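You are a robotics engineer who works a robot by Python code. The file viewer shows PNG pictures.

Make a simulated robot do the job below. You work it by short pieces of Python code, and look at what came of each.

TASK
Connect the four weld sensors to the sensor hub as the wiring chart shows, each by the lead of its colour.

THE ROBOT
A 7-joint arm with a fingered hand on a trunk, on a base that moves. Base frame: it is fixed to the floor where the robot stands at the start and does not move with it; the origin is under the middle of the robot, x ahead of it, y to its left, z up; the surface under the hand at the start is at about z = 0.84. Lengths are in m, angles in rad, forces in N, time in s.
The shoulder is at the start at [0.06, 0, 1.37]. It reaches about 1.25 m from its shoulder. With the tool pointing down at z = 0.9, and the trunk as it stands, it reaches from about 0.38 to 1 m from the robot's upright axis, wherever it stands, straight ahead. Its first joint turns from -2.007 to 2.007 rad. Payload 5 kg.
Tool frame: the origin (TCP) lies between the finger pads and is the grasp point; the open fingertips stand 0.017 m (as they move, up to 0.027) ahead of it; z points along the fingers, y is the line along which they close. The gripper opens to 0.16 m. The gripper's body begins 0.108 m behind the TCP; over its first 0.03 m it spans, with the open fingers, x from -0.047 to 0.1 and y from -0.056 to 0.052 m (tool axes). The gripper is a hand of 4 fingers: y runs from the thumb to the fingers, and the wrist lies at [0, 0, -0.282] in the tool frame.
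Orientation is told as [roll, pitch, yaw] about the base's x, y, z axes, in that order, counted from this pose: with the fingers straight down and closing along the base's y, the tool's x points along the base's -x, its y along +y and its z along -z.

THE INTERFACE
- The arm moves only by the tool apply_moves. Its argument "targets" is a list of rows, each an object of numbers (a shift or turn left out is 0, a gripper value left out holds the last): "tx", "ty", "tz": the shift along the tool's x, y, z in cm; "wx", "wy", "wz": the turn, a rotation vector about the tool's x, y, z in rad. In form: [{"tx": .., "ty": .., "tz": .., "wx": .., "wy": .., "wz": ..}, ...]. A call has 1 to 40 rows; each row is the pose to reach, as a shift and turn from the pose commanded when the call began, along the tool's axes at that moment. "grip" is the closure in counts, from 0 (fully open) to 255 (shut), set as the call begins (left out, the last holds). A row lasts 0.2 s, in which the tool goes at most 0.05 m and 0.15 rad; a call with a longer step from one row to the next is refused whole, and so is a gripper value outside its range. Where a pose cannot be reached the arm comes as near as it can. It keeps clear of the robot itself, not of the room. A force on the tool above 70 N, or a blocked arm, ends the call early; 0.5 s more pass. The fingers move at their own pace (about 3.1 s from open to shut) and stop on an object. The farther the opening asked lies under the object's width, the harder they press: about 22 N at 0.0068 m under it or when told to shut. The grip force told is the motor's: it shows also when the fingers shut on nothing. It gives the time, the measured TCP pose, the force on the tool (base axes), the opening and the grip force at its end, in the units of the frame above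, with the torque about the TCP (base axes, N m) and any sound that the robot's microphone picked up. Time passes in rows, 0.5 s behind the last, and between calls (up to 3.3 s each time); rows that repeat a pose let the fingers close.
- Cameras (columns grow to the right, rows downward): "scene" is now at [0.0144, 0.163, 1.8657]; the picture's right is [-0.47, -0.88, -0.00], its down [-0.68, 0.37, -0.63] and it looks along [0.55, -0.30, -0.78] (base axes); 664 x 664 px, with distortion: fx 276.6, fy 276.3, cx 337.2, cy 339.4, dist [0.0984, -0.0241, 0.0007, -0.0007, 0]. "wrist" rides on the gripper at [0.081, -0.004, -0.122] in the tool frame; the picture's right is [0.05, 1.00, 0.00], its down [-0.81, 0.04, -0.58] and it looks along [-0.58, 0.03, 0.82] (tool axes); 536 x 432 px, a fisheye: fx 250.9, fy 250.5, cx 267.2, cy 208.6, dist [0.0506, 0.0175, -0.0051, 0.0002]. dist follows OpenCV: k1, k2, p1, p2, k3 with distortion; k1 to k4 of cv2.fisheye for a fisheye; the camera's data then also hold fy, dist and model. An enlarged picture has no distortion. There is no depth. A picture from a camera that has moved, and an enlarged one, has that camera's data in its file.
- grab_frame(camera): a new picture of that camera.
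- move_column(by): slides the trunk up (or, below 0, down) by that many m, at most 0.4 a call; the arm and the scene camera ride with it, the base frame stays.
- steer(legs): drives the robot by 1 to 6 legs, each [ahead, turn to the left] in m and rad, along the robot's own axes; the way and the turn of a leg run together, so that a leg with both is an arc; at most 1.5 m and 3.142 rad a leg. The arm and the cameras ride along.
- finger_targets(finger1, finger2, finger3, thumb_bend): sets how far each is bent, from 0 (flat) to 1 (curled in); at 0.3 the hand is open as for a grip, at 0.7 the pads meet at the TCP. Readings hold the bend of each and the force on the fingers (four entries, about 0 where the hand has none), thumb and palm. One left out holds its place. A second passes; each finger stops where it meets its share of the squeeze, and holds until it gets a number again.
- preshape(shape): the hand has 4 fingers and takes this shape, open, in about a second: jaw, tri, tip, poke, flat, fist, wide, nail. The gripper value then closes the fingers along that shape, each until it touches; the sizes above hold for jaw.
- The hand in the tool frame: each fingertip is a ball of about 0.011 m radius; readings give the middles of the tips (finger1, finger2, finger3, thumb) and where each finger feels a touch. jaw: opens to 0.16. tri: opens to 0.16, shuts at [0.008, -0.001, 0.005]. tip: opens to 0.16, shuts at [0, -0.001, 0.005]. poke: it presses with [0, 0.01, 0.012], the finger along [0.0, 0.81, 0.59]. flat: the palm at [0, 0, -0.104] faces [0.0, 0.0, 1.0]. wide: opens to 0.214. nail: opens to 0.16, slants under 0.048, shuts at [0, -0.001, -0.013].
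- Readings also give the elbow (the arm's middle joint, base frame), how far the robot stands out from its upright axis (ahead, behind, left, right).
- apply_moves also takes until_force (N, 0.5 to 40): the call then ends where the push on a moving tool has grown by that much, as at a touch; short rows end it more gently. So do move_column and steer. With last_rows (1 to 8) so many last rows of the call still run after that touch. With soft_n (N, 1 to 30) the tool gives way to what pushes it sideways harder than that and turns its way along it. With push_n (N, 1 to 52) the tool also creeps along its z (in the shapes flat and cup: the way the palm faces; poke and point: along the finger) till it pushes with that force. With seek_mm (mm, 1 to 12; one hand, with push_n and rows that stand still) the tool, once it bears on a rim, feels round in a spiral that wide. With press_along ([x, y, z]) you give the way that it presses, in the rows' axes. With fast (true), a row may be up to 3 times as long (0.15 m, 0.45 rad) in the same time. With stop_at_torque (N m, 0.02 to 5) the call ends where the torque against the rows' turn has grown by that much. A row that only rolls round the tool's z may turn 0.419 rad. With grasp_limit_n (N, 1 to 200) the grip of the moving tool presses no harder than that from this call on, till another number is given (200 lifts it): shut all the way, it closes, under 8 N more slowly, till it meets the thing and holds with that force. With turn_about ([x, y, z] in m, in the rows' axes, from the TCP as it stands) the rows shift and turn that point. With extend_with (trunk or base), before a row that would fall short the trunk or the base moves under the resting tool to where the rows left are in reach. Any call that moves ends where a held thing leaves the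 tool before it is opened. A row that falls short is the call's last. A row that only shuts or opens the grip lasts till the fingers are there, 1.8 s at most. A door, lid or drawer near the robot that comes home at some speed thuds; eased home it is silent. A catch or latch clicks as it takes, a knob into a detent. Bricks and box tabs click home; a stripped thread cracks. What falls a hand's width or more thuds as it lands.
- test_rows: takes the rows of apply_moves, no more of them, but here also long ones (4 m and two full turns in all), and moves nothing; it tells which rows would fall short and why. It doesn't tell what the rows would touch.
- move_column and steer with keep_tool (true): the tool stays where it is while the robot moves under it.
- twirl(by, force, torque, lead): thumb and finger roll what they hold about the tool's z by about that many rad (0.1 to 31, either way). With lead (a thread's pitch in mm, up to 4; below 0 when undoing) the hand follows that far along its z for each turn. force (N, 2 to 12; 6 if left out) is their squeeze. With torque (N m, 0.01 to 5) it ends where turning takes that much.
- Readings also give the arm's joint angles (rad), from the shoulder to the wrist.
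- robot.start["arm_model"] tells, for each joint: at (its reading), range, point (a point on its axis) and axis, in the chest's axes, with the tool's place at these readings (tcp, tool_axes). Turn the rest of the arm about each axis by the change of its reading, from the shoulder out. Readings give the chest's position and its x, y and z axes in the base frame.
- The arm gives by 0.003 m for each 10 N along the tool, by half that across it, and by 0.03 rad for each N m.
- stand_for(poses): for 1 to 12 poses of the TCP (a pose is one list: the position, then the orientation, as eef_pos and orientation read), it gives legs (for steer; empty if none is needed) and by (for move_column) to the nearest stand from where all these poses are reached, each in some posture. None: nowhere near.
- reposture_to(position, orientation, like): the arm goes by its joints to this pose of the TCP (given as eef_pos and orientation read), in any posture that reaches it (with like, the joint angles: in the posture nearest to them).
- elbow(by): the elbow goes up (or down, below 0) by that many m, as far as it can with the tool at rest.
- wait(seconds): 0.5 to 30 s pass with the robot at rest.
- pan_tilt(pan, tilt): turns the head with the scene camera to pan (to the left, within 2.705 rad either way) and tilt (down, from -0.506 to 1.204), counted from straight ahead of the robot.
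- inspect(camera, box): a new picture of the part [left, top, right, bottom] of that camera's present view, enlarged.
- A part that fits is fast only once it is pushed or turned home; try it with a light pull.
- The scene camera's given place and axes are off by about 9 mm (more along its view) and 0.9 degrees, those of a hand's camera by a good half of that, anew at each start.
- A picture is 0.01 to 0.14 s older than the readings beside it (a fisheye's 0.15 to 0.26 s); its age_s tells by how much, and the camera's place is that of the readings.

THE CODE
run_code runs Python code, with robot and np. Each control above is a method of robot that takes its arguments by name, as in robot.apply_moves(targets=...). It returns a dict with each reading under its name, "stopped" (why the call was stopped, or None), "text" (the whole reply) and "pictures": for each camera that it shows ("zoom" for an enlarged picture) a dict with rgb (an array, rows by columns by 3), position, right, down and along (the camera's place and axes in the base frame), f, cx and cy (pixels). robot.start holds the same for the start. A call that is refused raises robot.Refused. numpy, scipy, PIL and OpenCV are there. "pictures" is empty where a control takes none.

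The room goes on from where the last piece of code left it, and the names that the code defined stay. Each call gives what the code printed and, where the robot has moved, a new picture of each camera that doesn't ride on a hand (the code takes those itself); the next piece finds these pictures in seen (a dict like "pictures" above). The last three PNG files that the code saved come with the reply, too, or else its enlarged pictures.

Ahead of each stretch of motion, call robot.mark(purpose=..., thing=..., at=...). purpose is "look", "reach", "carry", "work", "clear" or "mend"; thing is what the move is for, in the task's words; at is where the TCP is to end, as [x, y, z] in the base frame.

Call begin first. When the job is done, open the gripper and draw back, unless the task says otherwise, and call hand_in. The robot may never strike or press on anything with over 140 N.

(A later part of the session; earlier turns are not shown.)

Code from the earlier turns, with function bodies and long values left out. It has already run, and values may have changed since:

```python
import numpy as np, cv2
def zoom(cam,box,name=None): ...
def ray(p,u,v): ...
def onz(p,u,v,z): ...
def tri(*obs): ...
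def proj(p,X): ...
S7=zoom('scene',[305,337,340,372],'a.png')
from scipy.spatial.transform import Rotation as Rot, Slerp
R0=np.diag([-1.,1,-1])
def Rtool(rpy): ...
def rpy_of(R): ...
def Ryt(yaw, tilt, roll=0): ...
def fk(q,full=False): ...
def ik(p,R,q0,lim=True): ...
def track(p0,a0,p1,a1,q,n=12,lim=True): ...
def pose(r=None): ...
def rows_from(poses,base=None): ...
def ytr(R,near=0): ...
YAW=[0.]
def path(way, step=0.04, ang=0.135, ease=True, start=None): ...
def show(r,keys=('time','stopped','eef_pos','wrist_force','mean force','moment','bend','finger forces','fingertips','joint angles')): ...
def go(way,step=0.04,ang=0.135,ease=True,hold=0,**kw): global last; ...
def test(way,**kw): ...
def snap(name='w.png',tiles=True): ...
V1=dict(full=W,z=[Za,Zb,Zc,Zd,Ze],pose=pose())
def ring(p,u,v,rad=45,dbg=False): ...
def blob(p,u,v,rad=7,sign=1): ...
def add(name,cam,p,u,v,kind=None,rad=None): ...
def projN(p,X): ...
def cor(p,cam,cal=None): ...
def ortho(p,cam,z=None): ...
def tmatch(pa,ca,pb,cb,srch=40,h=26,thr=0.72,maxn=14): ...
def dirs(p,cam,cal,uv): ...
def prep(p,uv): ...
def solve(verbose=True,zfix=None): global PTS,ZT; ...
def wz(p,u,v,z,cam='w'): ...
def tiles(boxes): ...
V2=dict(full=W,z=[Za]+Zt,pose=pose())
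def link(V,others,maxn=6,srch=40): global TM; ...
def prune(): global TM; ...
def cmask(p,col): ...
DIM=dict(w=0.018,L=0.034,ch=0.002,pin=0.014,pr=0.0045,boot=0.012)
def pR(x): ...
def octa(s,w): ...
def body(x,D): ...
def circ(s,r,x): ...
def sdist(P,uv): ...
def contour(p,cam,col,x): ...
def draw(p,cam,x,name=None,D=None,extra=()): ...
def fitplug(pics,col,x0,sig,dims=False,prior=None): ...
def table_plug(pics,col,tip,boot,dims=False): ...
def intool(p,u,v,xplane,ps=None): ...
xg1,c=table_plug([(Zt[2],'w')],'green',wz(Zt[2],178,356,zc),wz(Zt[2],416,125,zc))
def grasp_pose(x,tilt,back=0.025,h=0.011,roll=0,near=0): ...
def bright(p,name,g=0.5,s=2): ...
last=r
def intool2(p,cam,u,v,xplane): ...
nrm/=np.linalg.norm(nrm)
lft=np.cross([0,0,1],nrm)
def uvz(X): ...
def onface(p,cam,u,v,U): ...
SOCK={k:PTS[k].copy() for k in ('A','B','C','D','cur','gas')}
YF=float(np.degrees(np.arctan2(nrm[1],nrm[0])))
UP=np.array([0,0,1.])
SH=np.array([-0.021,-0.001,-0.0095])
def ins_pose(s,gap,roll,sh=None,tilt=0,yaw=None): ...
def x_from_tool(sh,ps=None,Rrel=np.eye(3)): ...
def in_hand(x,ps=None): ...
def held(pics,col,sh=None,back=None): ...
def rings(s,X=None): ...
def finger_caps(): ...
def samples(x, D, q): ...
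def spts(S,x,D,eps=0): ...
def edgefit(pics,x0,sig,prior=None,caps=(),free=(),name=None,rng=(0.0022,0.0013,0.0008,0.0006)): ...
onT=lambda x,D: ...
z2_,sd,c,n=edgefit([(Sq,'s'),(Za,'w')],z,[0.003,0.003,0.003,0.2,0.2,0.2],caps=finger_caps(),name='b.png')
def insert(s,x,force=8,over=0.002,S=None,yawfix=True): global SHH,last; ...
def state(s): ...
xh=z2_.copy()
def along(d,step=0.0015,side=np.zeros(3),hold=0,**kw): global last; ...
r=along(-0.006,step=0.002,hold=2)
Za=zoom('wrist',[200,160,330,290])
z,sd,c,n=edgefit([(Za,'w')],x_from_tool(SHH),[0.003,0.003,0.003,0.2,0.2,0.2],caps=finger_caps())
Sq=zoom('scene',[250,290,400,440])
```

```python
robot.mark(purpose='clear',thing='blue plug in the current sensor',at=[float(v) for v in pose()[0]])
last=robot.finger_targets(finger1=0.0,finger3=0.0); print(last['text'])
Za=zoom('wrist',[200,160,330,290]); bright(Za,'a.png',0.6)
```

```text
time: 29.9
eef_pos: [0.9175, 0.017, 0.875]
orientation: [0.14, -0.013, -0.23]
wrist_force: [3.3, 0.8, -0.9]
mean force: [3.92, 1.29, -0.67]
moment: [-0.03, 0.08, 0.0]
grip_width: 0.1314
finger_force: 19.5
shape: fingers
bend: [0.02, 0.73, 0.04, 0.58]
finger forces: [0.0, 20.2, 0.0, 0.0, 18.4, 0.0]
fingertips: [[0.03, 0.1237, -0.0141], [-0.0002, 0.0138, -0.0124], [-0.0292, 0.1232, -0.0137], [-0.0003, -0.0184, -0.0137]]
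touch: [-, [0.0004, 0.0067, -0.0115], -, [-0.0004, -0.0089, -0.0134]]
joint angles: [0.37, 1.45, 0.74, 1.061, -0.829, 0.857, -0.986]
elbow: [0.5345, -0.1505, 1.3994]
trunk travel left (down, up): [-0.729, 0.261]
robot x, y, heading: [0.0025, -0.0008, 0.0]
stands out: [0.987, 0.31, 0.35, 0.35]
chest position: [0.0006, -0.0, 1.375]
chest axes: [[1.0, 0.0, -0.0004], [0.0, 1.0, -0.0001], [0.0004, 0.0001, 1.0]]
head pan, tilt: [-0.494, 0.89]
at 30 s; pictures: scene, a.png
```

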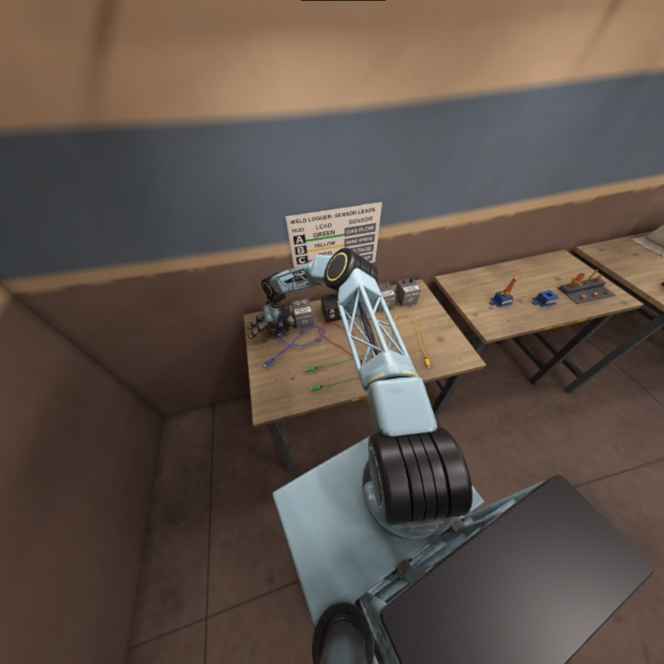

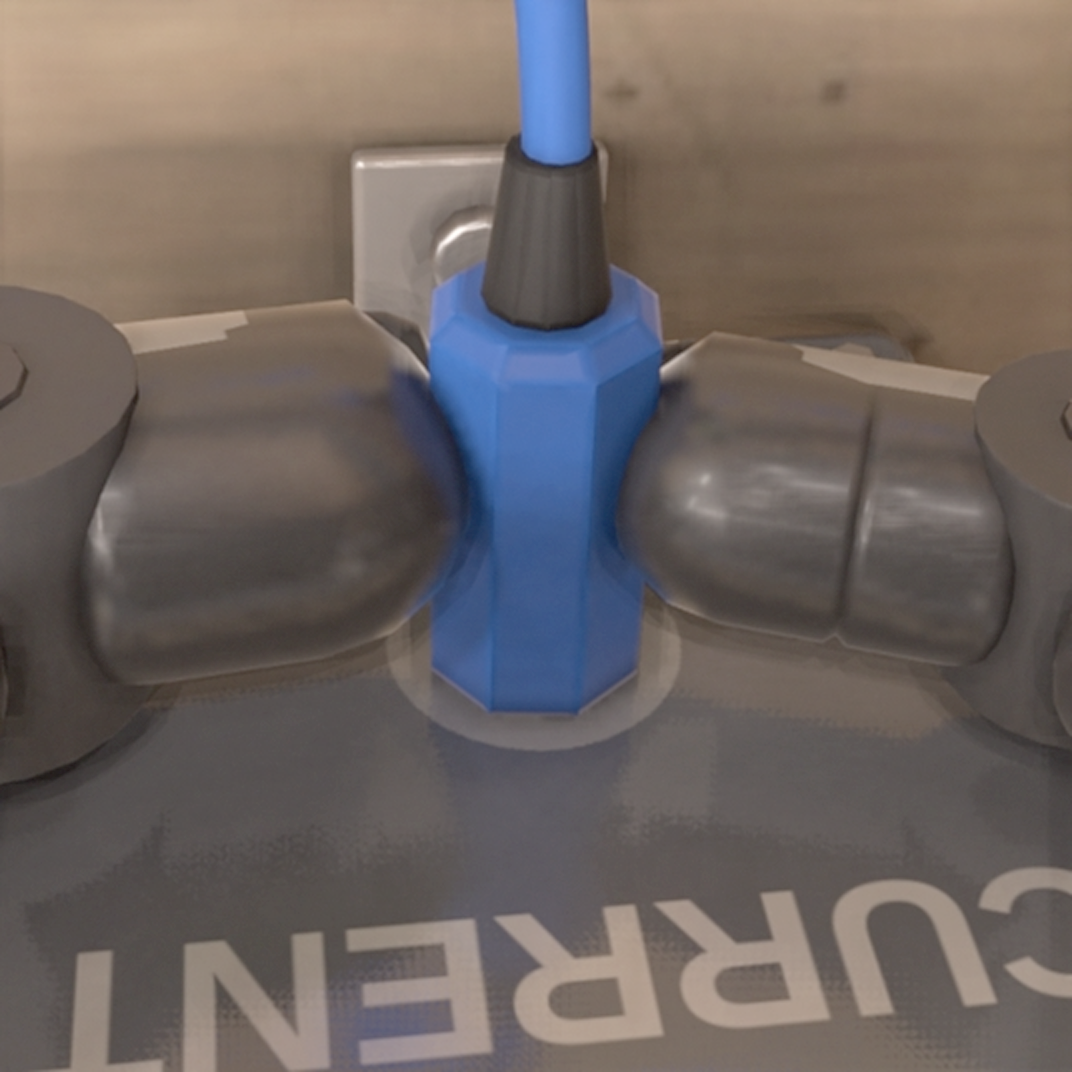

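```python
ZT=0.8398
def leave(way,grip=207,step=0.04,ang=0.135,hold=1,wait=2):
    # open, then go along the way
    global last
    pt,Rt=pose(); ps=[(pt,Rt)]*wait+path(way,step,ang); ps+=[ps[-1]]*hold
    print(len(ps),'rows')
    last=robot.apply_moves(targets=rows_from(ps),grip=grip); YAW[0]=ytr(pose()[1],way[-1][1][0])[0]; show(last); return last
def gpose(x,near,back=0.021,roll=1.0):
    p,a=grasp_pose(x,0,back=back,roll=roll,near=near); p[2]=0.8392; return p,a
xg1,_,_,_=edgefit([(V2['z'][3],'w')],xg1,[0.01,0.01,0.01,0.2,0.003,0.02],onT)
p,a=gpose(xg1,78); pt,Rt=pose(); print(p,a)
robot.mark(purpose='clear',thing='blue plug in the current sensor',at=[float(v) for v in pt-nrm*0.04+UP*0.04])
way=[(pt-nrm*0.008+UP*0.018,(YF,0,7)),(pt-nrm*0.05+UP*0.045,(YF+5,0,5)),(p+[0.02,0.005,0.06],(a[0]-12,0,1.5)),(p+UP*0.028,a)]
test(way)
robot.mark(purpose='reach',thing='green lead, far plug',at=[float(v) for v in p])
r=leave(way)
def look_table(col,x,name='a.png'):
    W=snap('b.png'); c=proj(cor(W,'w'),x[:3]-pR(x)[:,0]*0.017); Z=zoom('wrist',[c[0]-65,c[1]-65,c[0]+65,c[1]+65])
    x1,_=fitplug([(Z,'w')],col,x,[0.02,0.02,0.01,0.3,0.01,0.03],prior=onT)
    x2,sd,c,n=edgefit([(Z,'w')],x1,[0.01,0.01,0.01,0.2,0.01,0.05],onT,caps=finger_caps(),name=name,rng=(0.0013,0.0008,0.0006))
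    print('was',x[:3],np.degrees(x[3]),'now',x2[:3],np.degrees(x2[3:]),round(c,1),n); return x2
xg1=look_table('green',xg1)
Sq=zoom('scene',[255,300,325,370]); bright(Sq,'c.png',0.8,1.2)
```

```text
[ 0.6583 -0.0404  0.8392] (np.float64(77.95822983851801), 0, 1.0)
15 every row is in reach
fingertips at the last pose, as now bent (base frame): [[0.528, -0.041, 0.886], [0.642, -0.036, 0.881], [0.542, 0.017, 0.885], [0.674, -0.043, 0.882]]
18 rows
time=34.7; eef_pos=[0.6546, -0.0385, 0.8689]; wrist_force=[-0.7, -1.1, 0.0]; moment=[-0.02, 0.03, 0.01]; bend=[0.02, 0.68, 0.02, 0.53]; finger forces=[0.1, 0.0, 0.0, 0.1, 0.0, 0.0]; fingertips=[[0.03, 0.1237, -0.0141], [-0.0003, 0.0262, -0.0122], [-0.0294, 0.1216, -0.0128], [-0.0002, -0.0274, -0.0136]]; joint angles=[0.639, 1.237, 0.712, 1.866, -1.363, 0.679, -1.97] ytr [77.93  0.46  1.32]
was [ 0.6634 -0.0201  0.8482] 77.95822983851801 now [ 0.6604 -0.0238  0.8475] [79.3542  0.3241  5.2559] 74.9 [107]
at 35 s; pictures: scene, b.png, a.png, c.png
```

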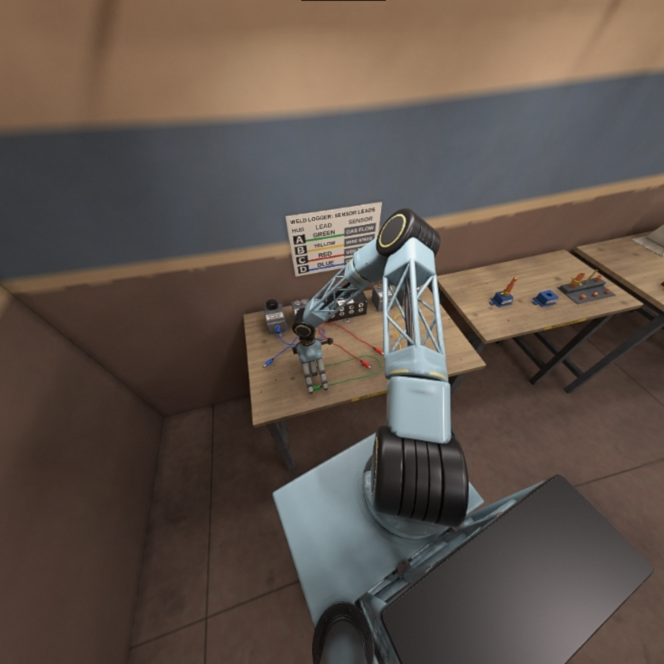

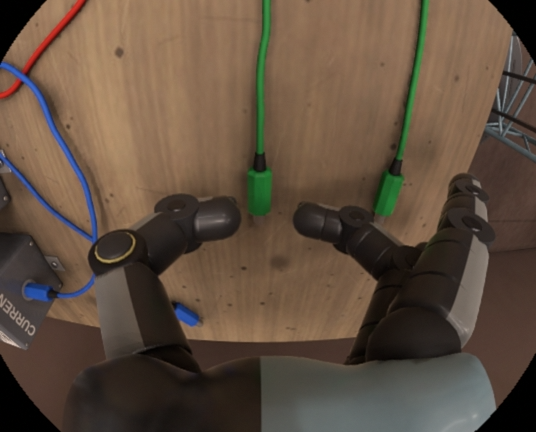

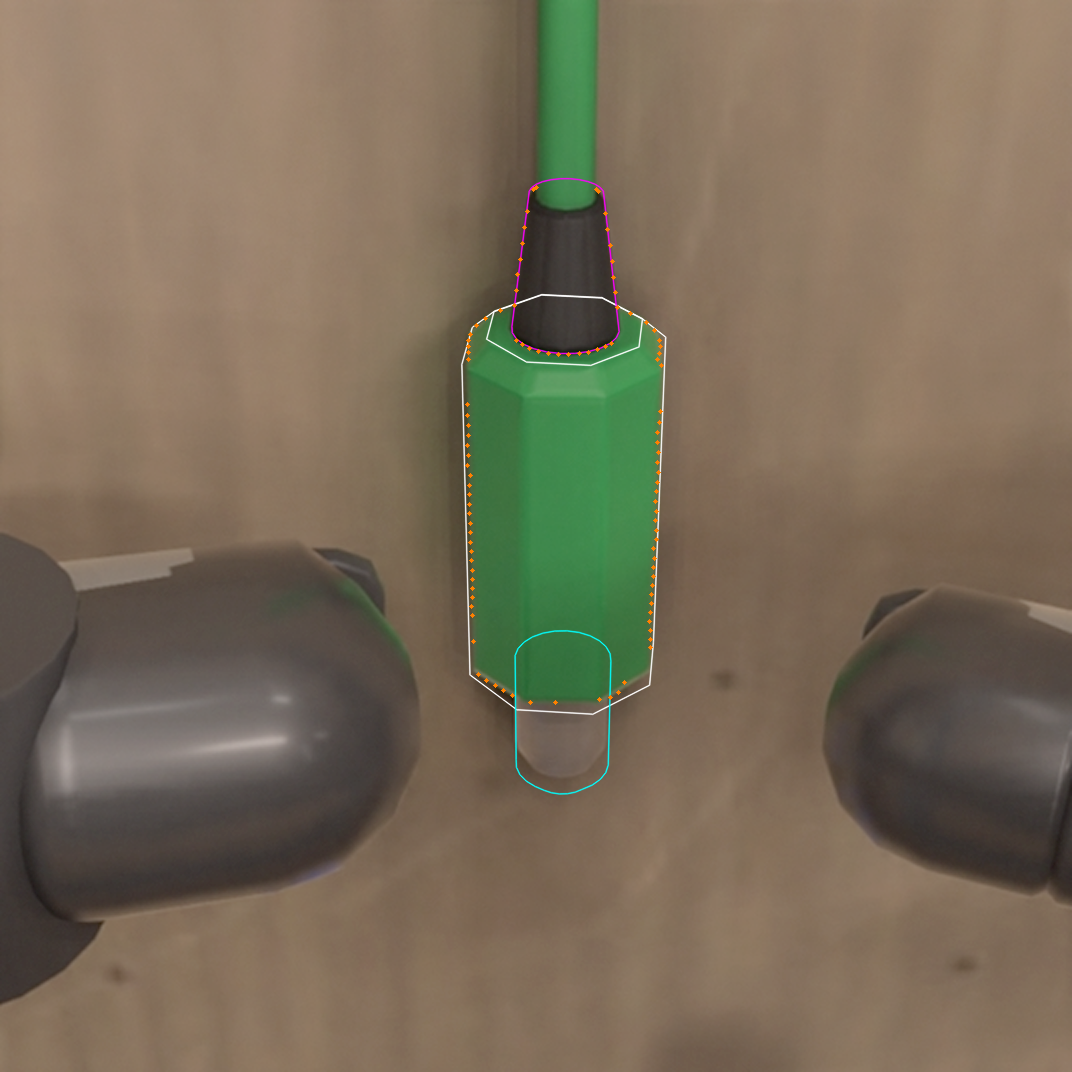

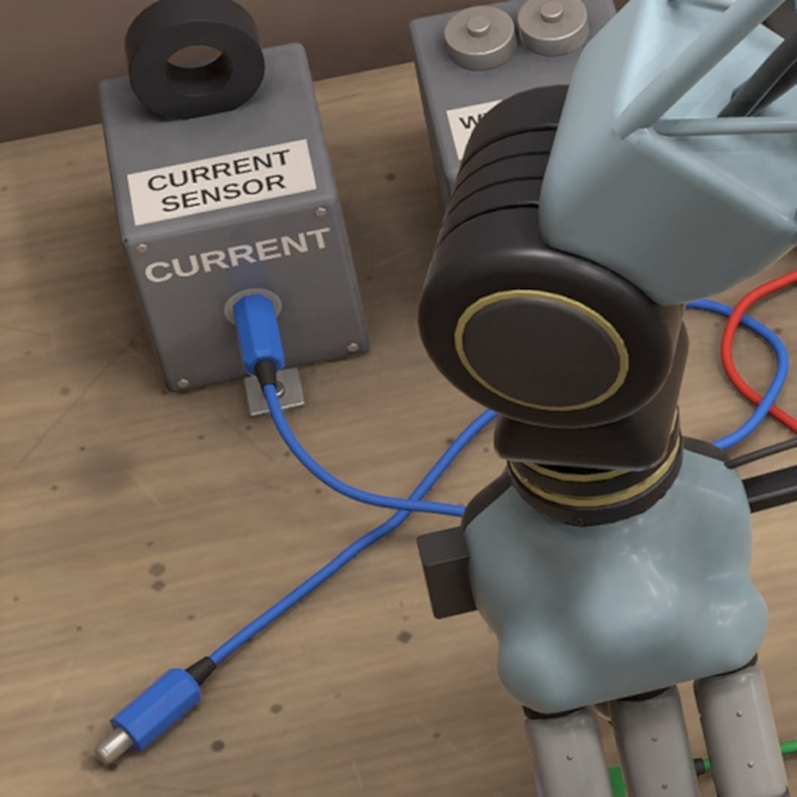

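```python
W=snap(None); print({k:v for k,v in W.items() if k in('position','along','age_s')})
pt,Rt=pose(); print(Rt.T@(W['position']-pt))
c=proj(cor(W,'w'),xg1[:3]-pR(xg1)[:,0]*0.017); Z=zoom('wrist',[c[0]-65,c[1]-65,c[0]+65,c[1]+65])
x2,sd,cc,n=edgefit([(Z,'w')],xg1,[0.02,0.02,0.02,0.2,0.01,0.03],None,caps=finger_caps(),name='a.png'); print(x2,sd,cc)
Zt=tiles([[90,0,230,140],[200,0,340,140],[290,30,430,170],[210,230,340,360]])
for a_ in Zt:
    for b in V2['z']+V1['z']:
        m=tmatch(a_,'w',b,'w',srch=20)
        if m: print(len(m),np.median([t[-1] for t in m],0))
```

```text
{'position': array([ 0.6438, -0.1204,  0.9909]), 'along': array([ 0.0726,  0.5794, -0.8118]), 'age_s': 0.225}
[ 0.0814 -0.0038 -0.1228]
[ 0.6607 -0.0217  0.8432  1.3871  0.0027  0.0666] [0.0001 0.0003 0.0004 0.0018 0.0067 0.0117] 18.202572402718115
1 [-0.0005  0.0054  0.    ]
2 [-0.0001  0.0068  0.    ]
1 [0.0042 0.0076 0.    ]
1 [0.0041 0.0051 0.    ]
1 [0.0049 0.0099 0.    ]
at 35 s; pictures: a.png
```

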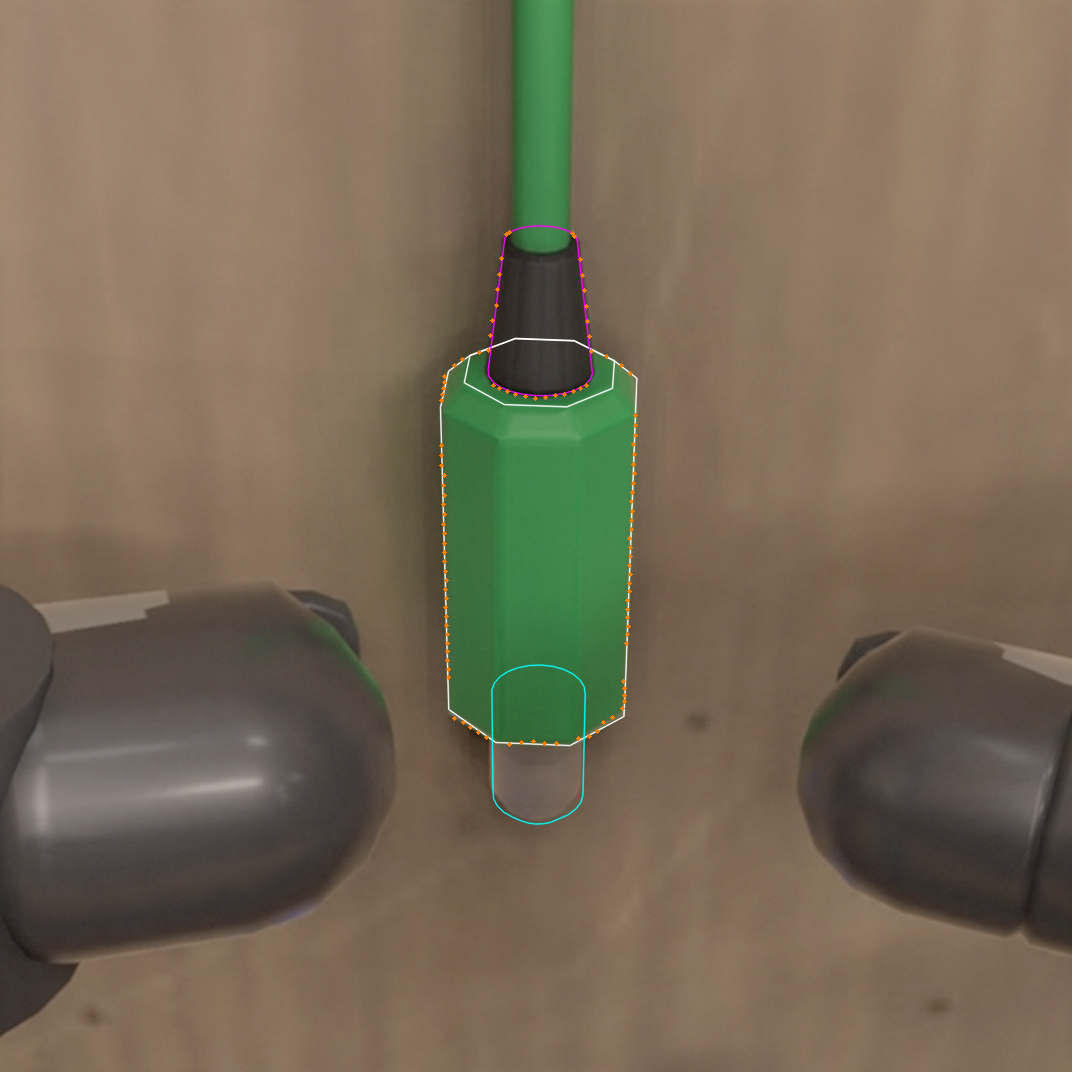

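```python
xs,c=table_plug([(S7,'s')],'green',wz(S7,22,593,0.848,'s'),wz(S7,242,540,0.848,'s')); xs,_,_,_=edgefit([(S7,'s')],xs,[0.01,0.01,0.01,0.2,0.01,0.05],onT); print('scene',xs)
xg1=np.array([0.6634,-0.0201,0.8482,np.radians(78.3),0,0]); xg1[:2]=(xg1[:2]+xs[:2])/2
def down(p,a):
    global last
    pt,Rt=pose(); R=Ryt(*a); rv=Rot.from_matrix(R@Rt.T).as_rotvec(); ps=[]; h0=pt[2]-p[2]
    hs=list(np.linspace(h0,0.004,max(2,int(np.ceil((h0-0.004)/0.005))+1))[1:])+list(np.arange(0.0025,-0.0051,-0.0012))
    for i,h in enumerate(hs):
        f=min(1,(i+1)/3); q=pt*(1-f)+p*f; q[2]=p[2]+h; ps.append((q,Rot.from_rotvec(rv*f).as_matrix()@Rt))
    last=robot.apply_moves(targets=rows_from(ps),until_force=1.5); show(last); print(last.get('touch'))
def at_plug(col,x,name='a.png'):
    global ZG
    ZG=zoom('wrist',[200,130,340,270])
    x1,_=fitplug([(ZG,'w')],col,x,[0.02,0.02,0.01,0.3,0.01,0.03],prior=onT)
    x2,sd,c,n=edgefit([(ZG,'w')],x1,[0.01,0.01,0.01,0.2,0.01,0.05],onT,caps=finger_caps(),name=name,rng=(0.0013,0.0008,0.0006))
    print('plug',x2[:3],np.degrees(x2[3:]),round(c,1),n,'in hand',*in_hand(x2)); return x2
p,a=gpose(xg1,78); down(p,a); xg1=at_plug('green',xg1); W=snap('b.png')
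```

```text
scene [ 0.6627 -0.0199  0.8481  1.3663 -0.0004  0.0242]
time=37.4; stopped=stopped in row 11: the force on the tool changed by as much as was asked; the commanded pose now lies on the row's line, as far along as the tool got; eef_pos=[0.6589, -0.0403, 0.8395]; wrist_force=[0.2, 0.1, 0.7]; moment=[-0.02, -0.02, -0.04]; bend=[0.02, 0.68, 0.02, 0.53]; finger forces=[0.1, 0.0, 0.1, 0.1, 0.9, 0.1]; fingertips=[[0.03, 0.1237, -0.0141], [-0.0003, 0.0262, -0.0122], [-0.0294, 0.1216, -0.0128], [-0.0002, -0.0262, -0.0144]]; joint angles=[0.613, 1.281, 0.679, 1.826, -1.4, 0.665, -1.948] ytr [77.86 -0.23  0.97]
[None, None, None, [-0.0007, -0.0279, -0.0007]]
plug [ 0.6633 -0.0216  0.8475] [77.7414 -0.2601 -1.1279] 25.4 [113] in hand [-0.0191 -0.0003 -0.008 ] [-0.124  -0.0288 -2.1014]
at 37 s; pictures: scene, a.png, b.png
```

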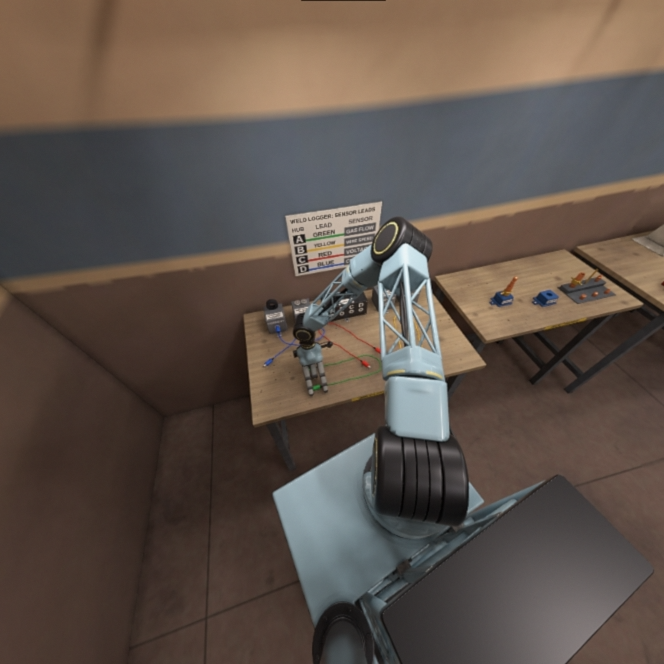

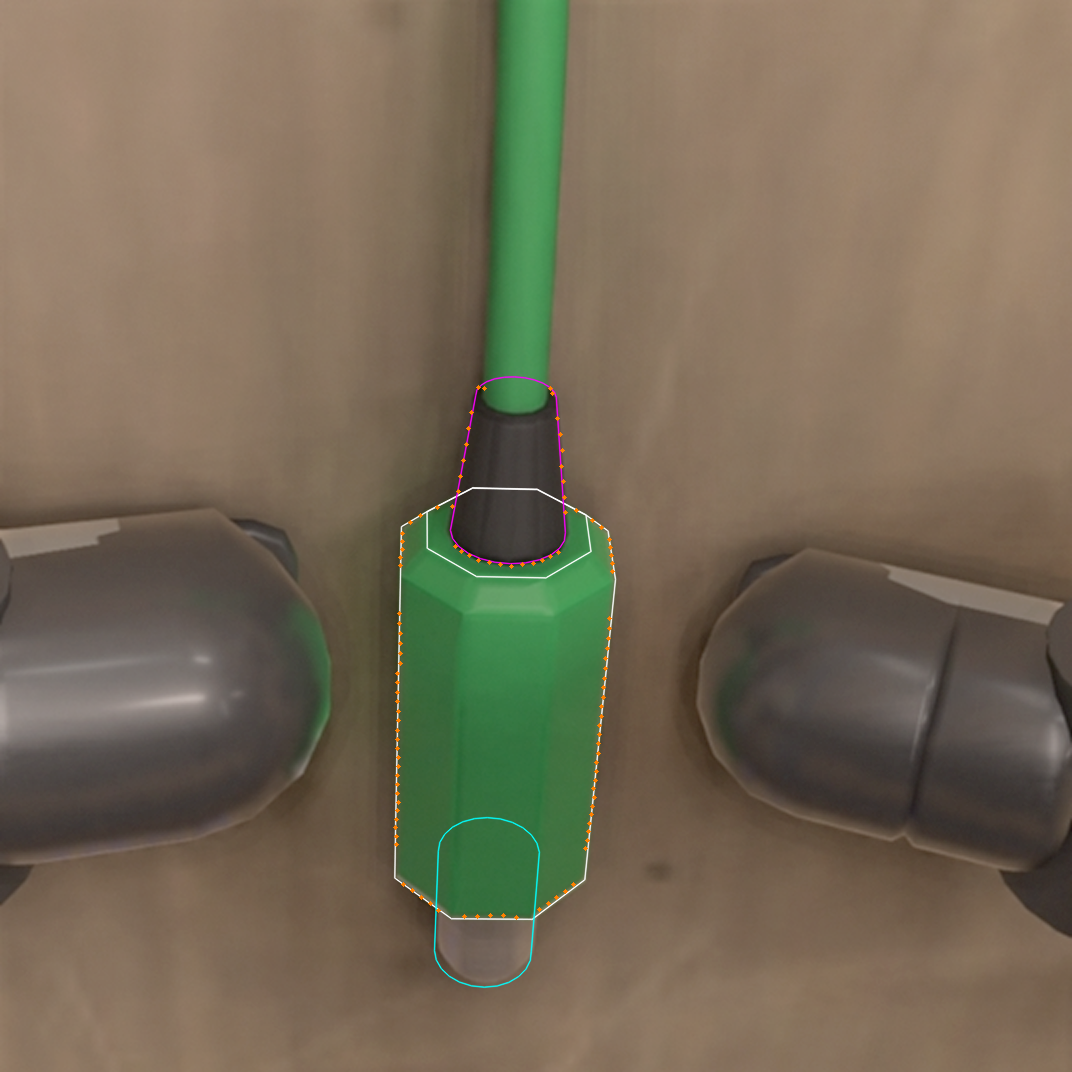

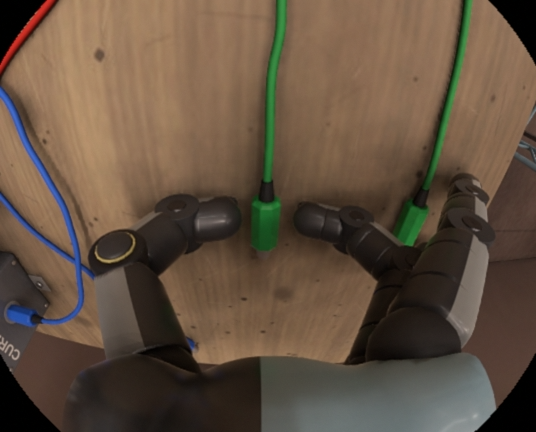

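```python
TILT=14
def gpose(x,near,back=0.0245,roll=2.3,tilt=TILT):
    p,a=grasp_pose(x,tilt,back=back,roll=roll,near=near); p[2]=0.8402; return p,a
p,a=gpose(xg1,78); pt,Rt=pose(); print(p,a)
ps=path([((p+pt)/2+UP*0.004,(a[0],7,1.8)),(p+UP*0.003,a)],ang=0.09,ease=False)+[(p+UP*h,Ryt(*a)) for h in np.arange(0.002,-0.0051,-0.0012)]
last=robot.apply_moves(targets=rows_from(ps),until_force=1.5); show(last); print(last.get('touch'))
xg1=at_plug('green',xg1)
```

```text
[ 0.6578 -0.0422  0.8402] (np.float64(77.74144235598791), 14, 2.3)
time=39.3; stopped=stopped in row 7: the force on the tool changed by as much as was asked; the commanded pose now lies on the row's line, as far along as the tool got; eef_pos=[0.6578, -0.0421, 0.8416]; wrist_force=[0.9, -0.9, 1.2]; moment=[-0.01, -0.02, 0.0]; bend=[0.02, 0.68, 0.02, 0.53]; finger forces=[0.1, 0.1, 0.0, 0.1, 1.1, 0.0]; fingertips=[[0.03, 0.1237, -0.0141], [-0.0003, 0.0262, -0.0122], [-0.0294, 0.1216, -0.0128], [-0.0002, -0.0275, -0.0137]]; joint angles=[0.81, 1.361, 0.784, 1.824, -1.272, 0.572, -2.222] ytr [77.99 13.99  2.11]
[None, None, None, [0.0085, -0.0183, -0.0022]]
plug [ 0.6642 -0.0219  0.8474] [78.0417 -0.4957 -1.188 ] 43.6 [114] in hand [-0.0219 -0.0019 -0.0006] [  0.0343 -14.4871  -3.2925]
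at 39 s; pictures: scene, a.png
```

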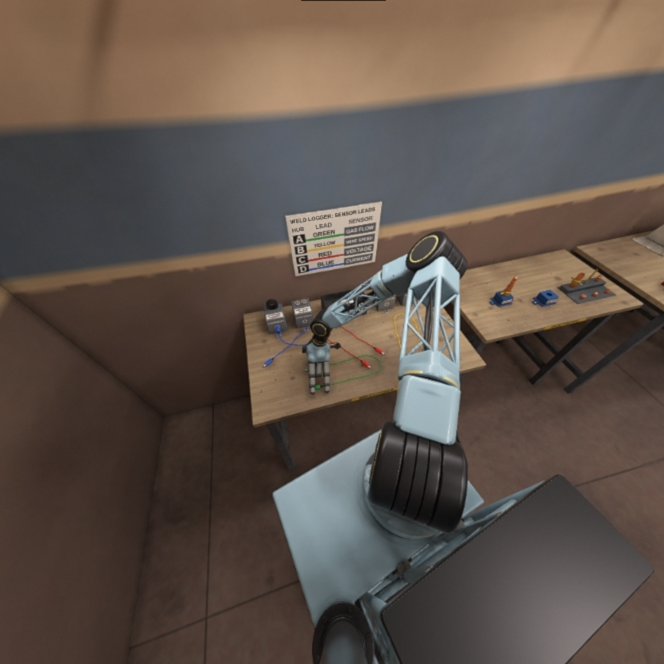

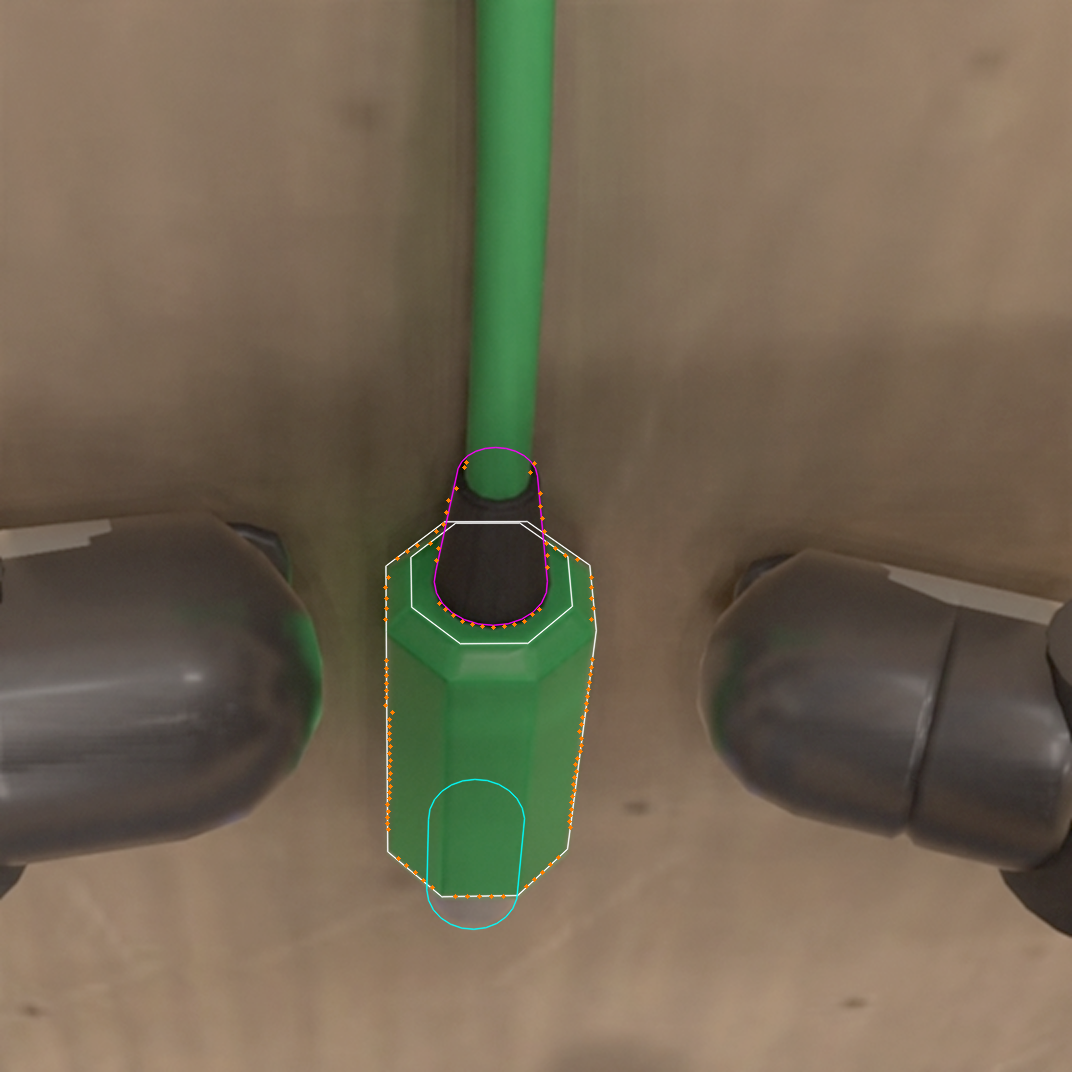

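```python
def close(x,limit=12,push=3):
    global last
    pt,Rt=pose(); sh,an=in_hand(x); dy=np.clip(sh[1]-np.tan(np.radians(an[0]))*abs(sh[0])+0.0015,-0.004,0.004)
    ps=[(pt+Rt@[0,dy,0],Rt)]*5
    last=robot.apply_moves(targets=rows_from(ps),grip=255,push_n=push,grasp_limit_n=limit); show(last); print(last.get('touch'),last['grip_width'],last['finger_force'])
close(xg1)
xg1=at_plug('green',xg1)
```

```text
time=42.1; eef_pos=[0.6559, -0.0424, 0.8422]; wrist_force=[-2.5, 0.8, 3.2]; mean force=[-1.57, 0.14, 3.96]; moment=[-0.01, 0.55, 0.0]; bend=[0.08, 0.73, 0.26, 0.57]; finger forces=[4.2, 9.1, 0.3, 0.1, 9.2, 0.1]; fingertips=[[0.0298, 0.1174, -0.0089], [0.0003, 0.0147, -0.0129], [-0.0304, 0.0956, 0.0037], [0.0005, -0.0183, -0.0143]]; joint angles=[0.81, 1.367, 0.791, 1.815, -1.251, 0.595, -2.241] ytr [78.13 13.88  2.95]
[[0.0323, 0.1167, -0.0008], [0.0004, 0.0076, -0.0122], [-0.0272, 0.0945, 0.0106], [0.0007, -0.0096, -0.0112]] 0.0114 12.2
plug [ 0.6616 -0.0223  0.8476] [78.1208 -1.4599  1.2144] 22.6 [56] in hand [-0.0216 -0.0012 -0.0003] [ -0.0925 -15.3415  -1.7569]
at 42 s; pictures: scene, a.png
```

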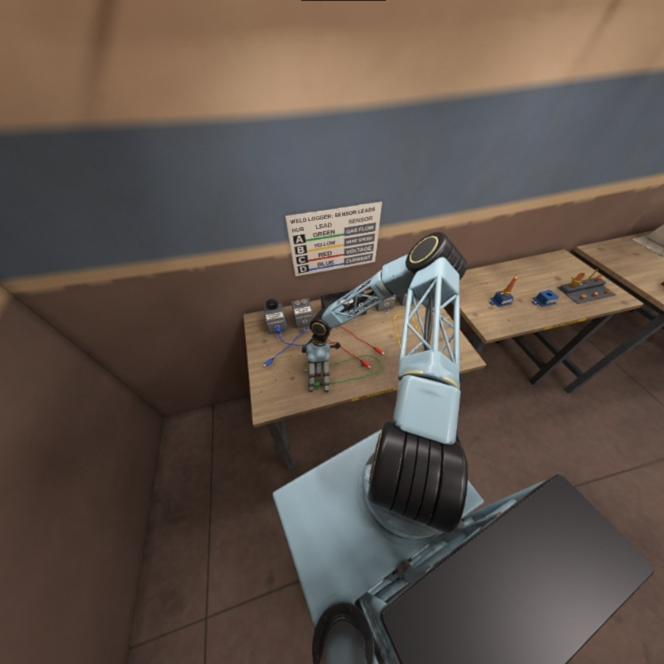

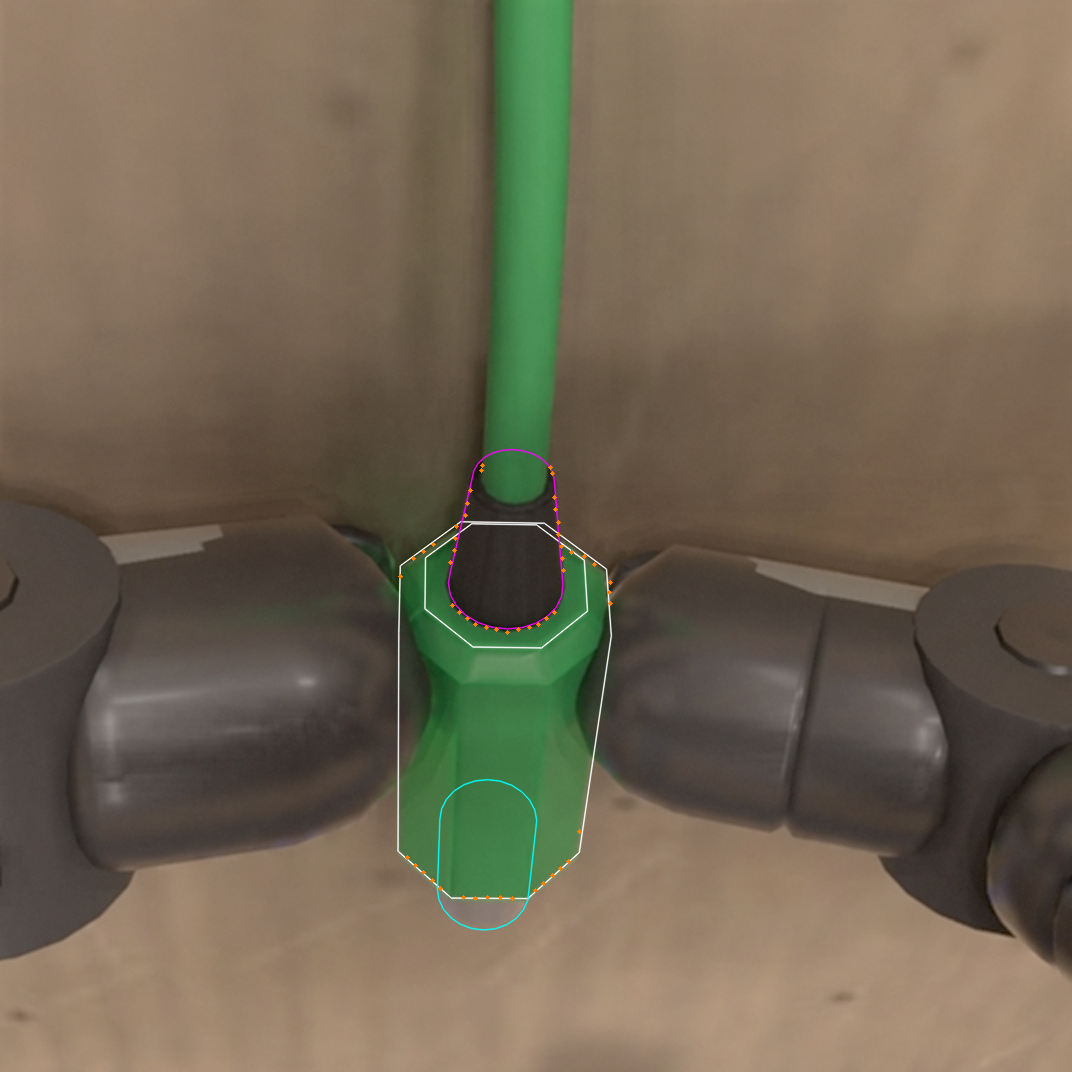

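```python
ROLL=35
def carry(s,x,mid,thing,roll=ROLL,gap=0.034,step=0.04,dry=False):
    global last,SH,RREL
    pt,Rt=pose(); SH,an=in_hand(x); RREL=(Rt@R0).T@pR(x); a0=ytr(Rt,YAW[0])
    p,a=ins_pose(s,gap,roll,SH,tilt=a0[1])
    way=[(pt+UP*0.016,tuple(a0))]+mid(pt,a0,p,a)+[(p-nrm*0.02+UP*0.006,(a[0],a[1],a[2]-2)),(p,a)]
    ps=[(pt+UP*0.006,Rt)]+path(way,step=step,start=(pt+UP*0.006,Rt))
    t=robot.test_rows(targets=rows_from(ps))['text']; print(len(ps),t)
    if dry or not t.startswith('every row'): return
    robot.mark(purpose='carry',thing=thing,at=[float(v) for v in ins_pose(s,0,roll,SH,tilt=a0[1])[0]])
    last=robot.apply_moves(targets=rows_from(ps),grasp_limit_n=200); YAW[0]=ytr(pose()[1],a[0])[0]; show(last)
    if last['stopped']: return
    last=robot.finger_targets(finger1=0.0,finger3=0.0); show(last); print(last.get('touch'))
def measure(s,name='a.png'):
    global ZI,WI
    WI=snap('b.png'); ZI=zoom('wrist',[200,160,330,290]); pt,Rt=pose(); x0=x_from_tool(SH,Rrel=RREL); c0=SH+R0@RREL@[-0.024,0,0]
    prior=lambda x,D:(Rt.T@(x[:3]+pR(x)@[-0.024,0,0]-pt)-c0)/[0.0006,0.002,0.0006]
    x,sd,c,n=edgefit([(ZI,'w')],x0,[0.005,0.005,0.005,0.1,0.1,0.1],prior,caps=finger_caps(),rng=(0.0016,0.001,0.0007,0.0006))
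    uv=projN(cor(ZI,'w'),SOCK[s]); e=ring(ZI,*uv,85,True)
    draw(ZI,'w',x,name,extra=rings(s))
    tip=x[:3]+pR(x)[:,0]*DIM['pin']
    print('in hand',*in_hand(x),'was',SH,'cost',round(c,1),n); print('angles',np.degrees(x[3:]),'tip-socket',uvz(tip)-uvz(SOCK[s]),'socket px',uv)
    return x
carry('A',xg1,lambda pt,a0,p,a:[(pt*0.55+p*0.45+[-0.01,0.01,0.035],(35,14,16))],'green plug to hub socket A')
xh=measure('A'); Sq=zoom('scene',[300,280,370,350]); bright(Sq,'c.png',0.8,1.3)
```

```text
16 every row is in reach
fingertips at the last pose, as now bent (base frame): [[0.81, -0.142, 0.95], [0.818, -0.235, 0.9], [0.866, -0.173, 0.94], [0.811, -0.263, 0.882]]
time=45.8; eef_pos=[0.8196, -0.2426, 0.8835]; wrist_force=[0.2, 0.3, -0.8]; moment=[0.03, -0.04, 0.0]; bend=[0.26, 0.73, 0.27, 0.58]; finger forces=[0.1, 18.8, 0.0, 0.0, 18.7, 0.0]; fingertips=[[0.0297, 0.0948, 0.0047], [0.0003, 0.0147, -0.0129], [-0.0302, 0.0948, 0.0031], [0.0006, -0.0181, -0.0137]]; joint angles=[1.073, 1.55, 0.962, 1.353, -0.616, 0.599, -1.627] ytr [-12.39  14.78  35.18]
time=46.8; eef_pos=[0.8194, -0.2426, 0.883]; wrist_force=[-0.2, -0.5, -0.6]; mean force=[0.0, -0.02, -0.18]; moment=[-0.01, 0.0, -0.01]; bend=[0.04, 0.73, 0.04, 0.58]; finger forces=[0.0, 18.7, 0.0, 0.1, 18.7, 0.0]; fingertips=[[0.0301, 0.1218, -0.0117], [0.0003, 0.0147, -0.0129], [-0.0299, 0.122, -0.0118], [0.0006, -0.0181, -0.0137]]; joint angles=[1.075, 1.55, 0.96, 1.356, -0.616, 0.595, -1.627] ytr [-12.48  14.76  35.07]
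[None, [0.0001, 0.0068, -0.0119], None, [0.0003, -0.0092, -0.0124]]
[254.2 385.1] [106.5 120. ] [254.4 385.3] [37.5 51.6]
in hand [-0.0217  0.0014 -0.0001] [  0.0374 -14.652    0.606 ] was [-0.0216 -0.0012 -0.0003] cost 21.9 [55]
angles [-12.5087   0.1063  35.6696] tip-socket [-0.0191  0.0002  0.0033] socket px [247.0948 395.1494]
at 47 s; pictures: scene, b.png, a.png, c.png
```

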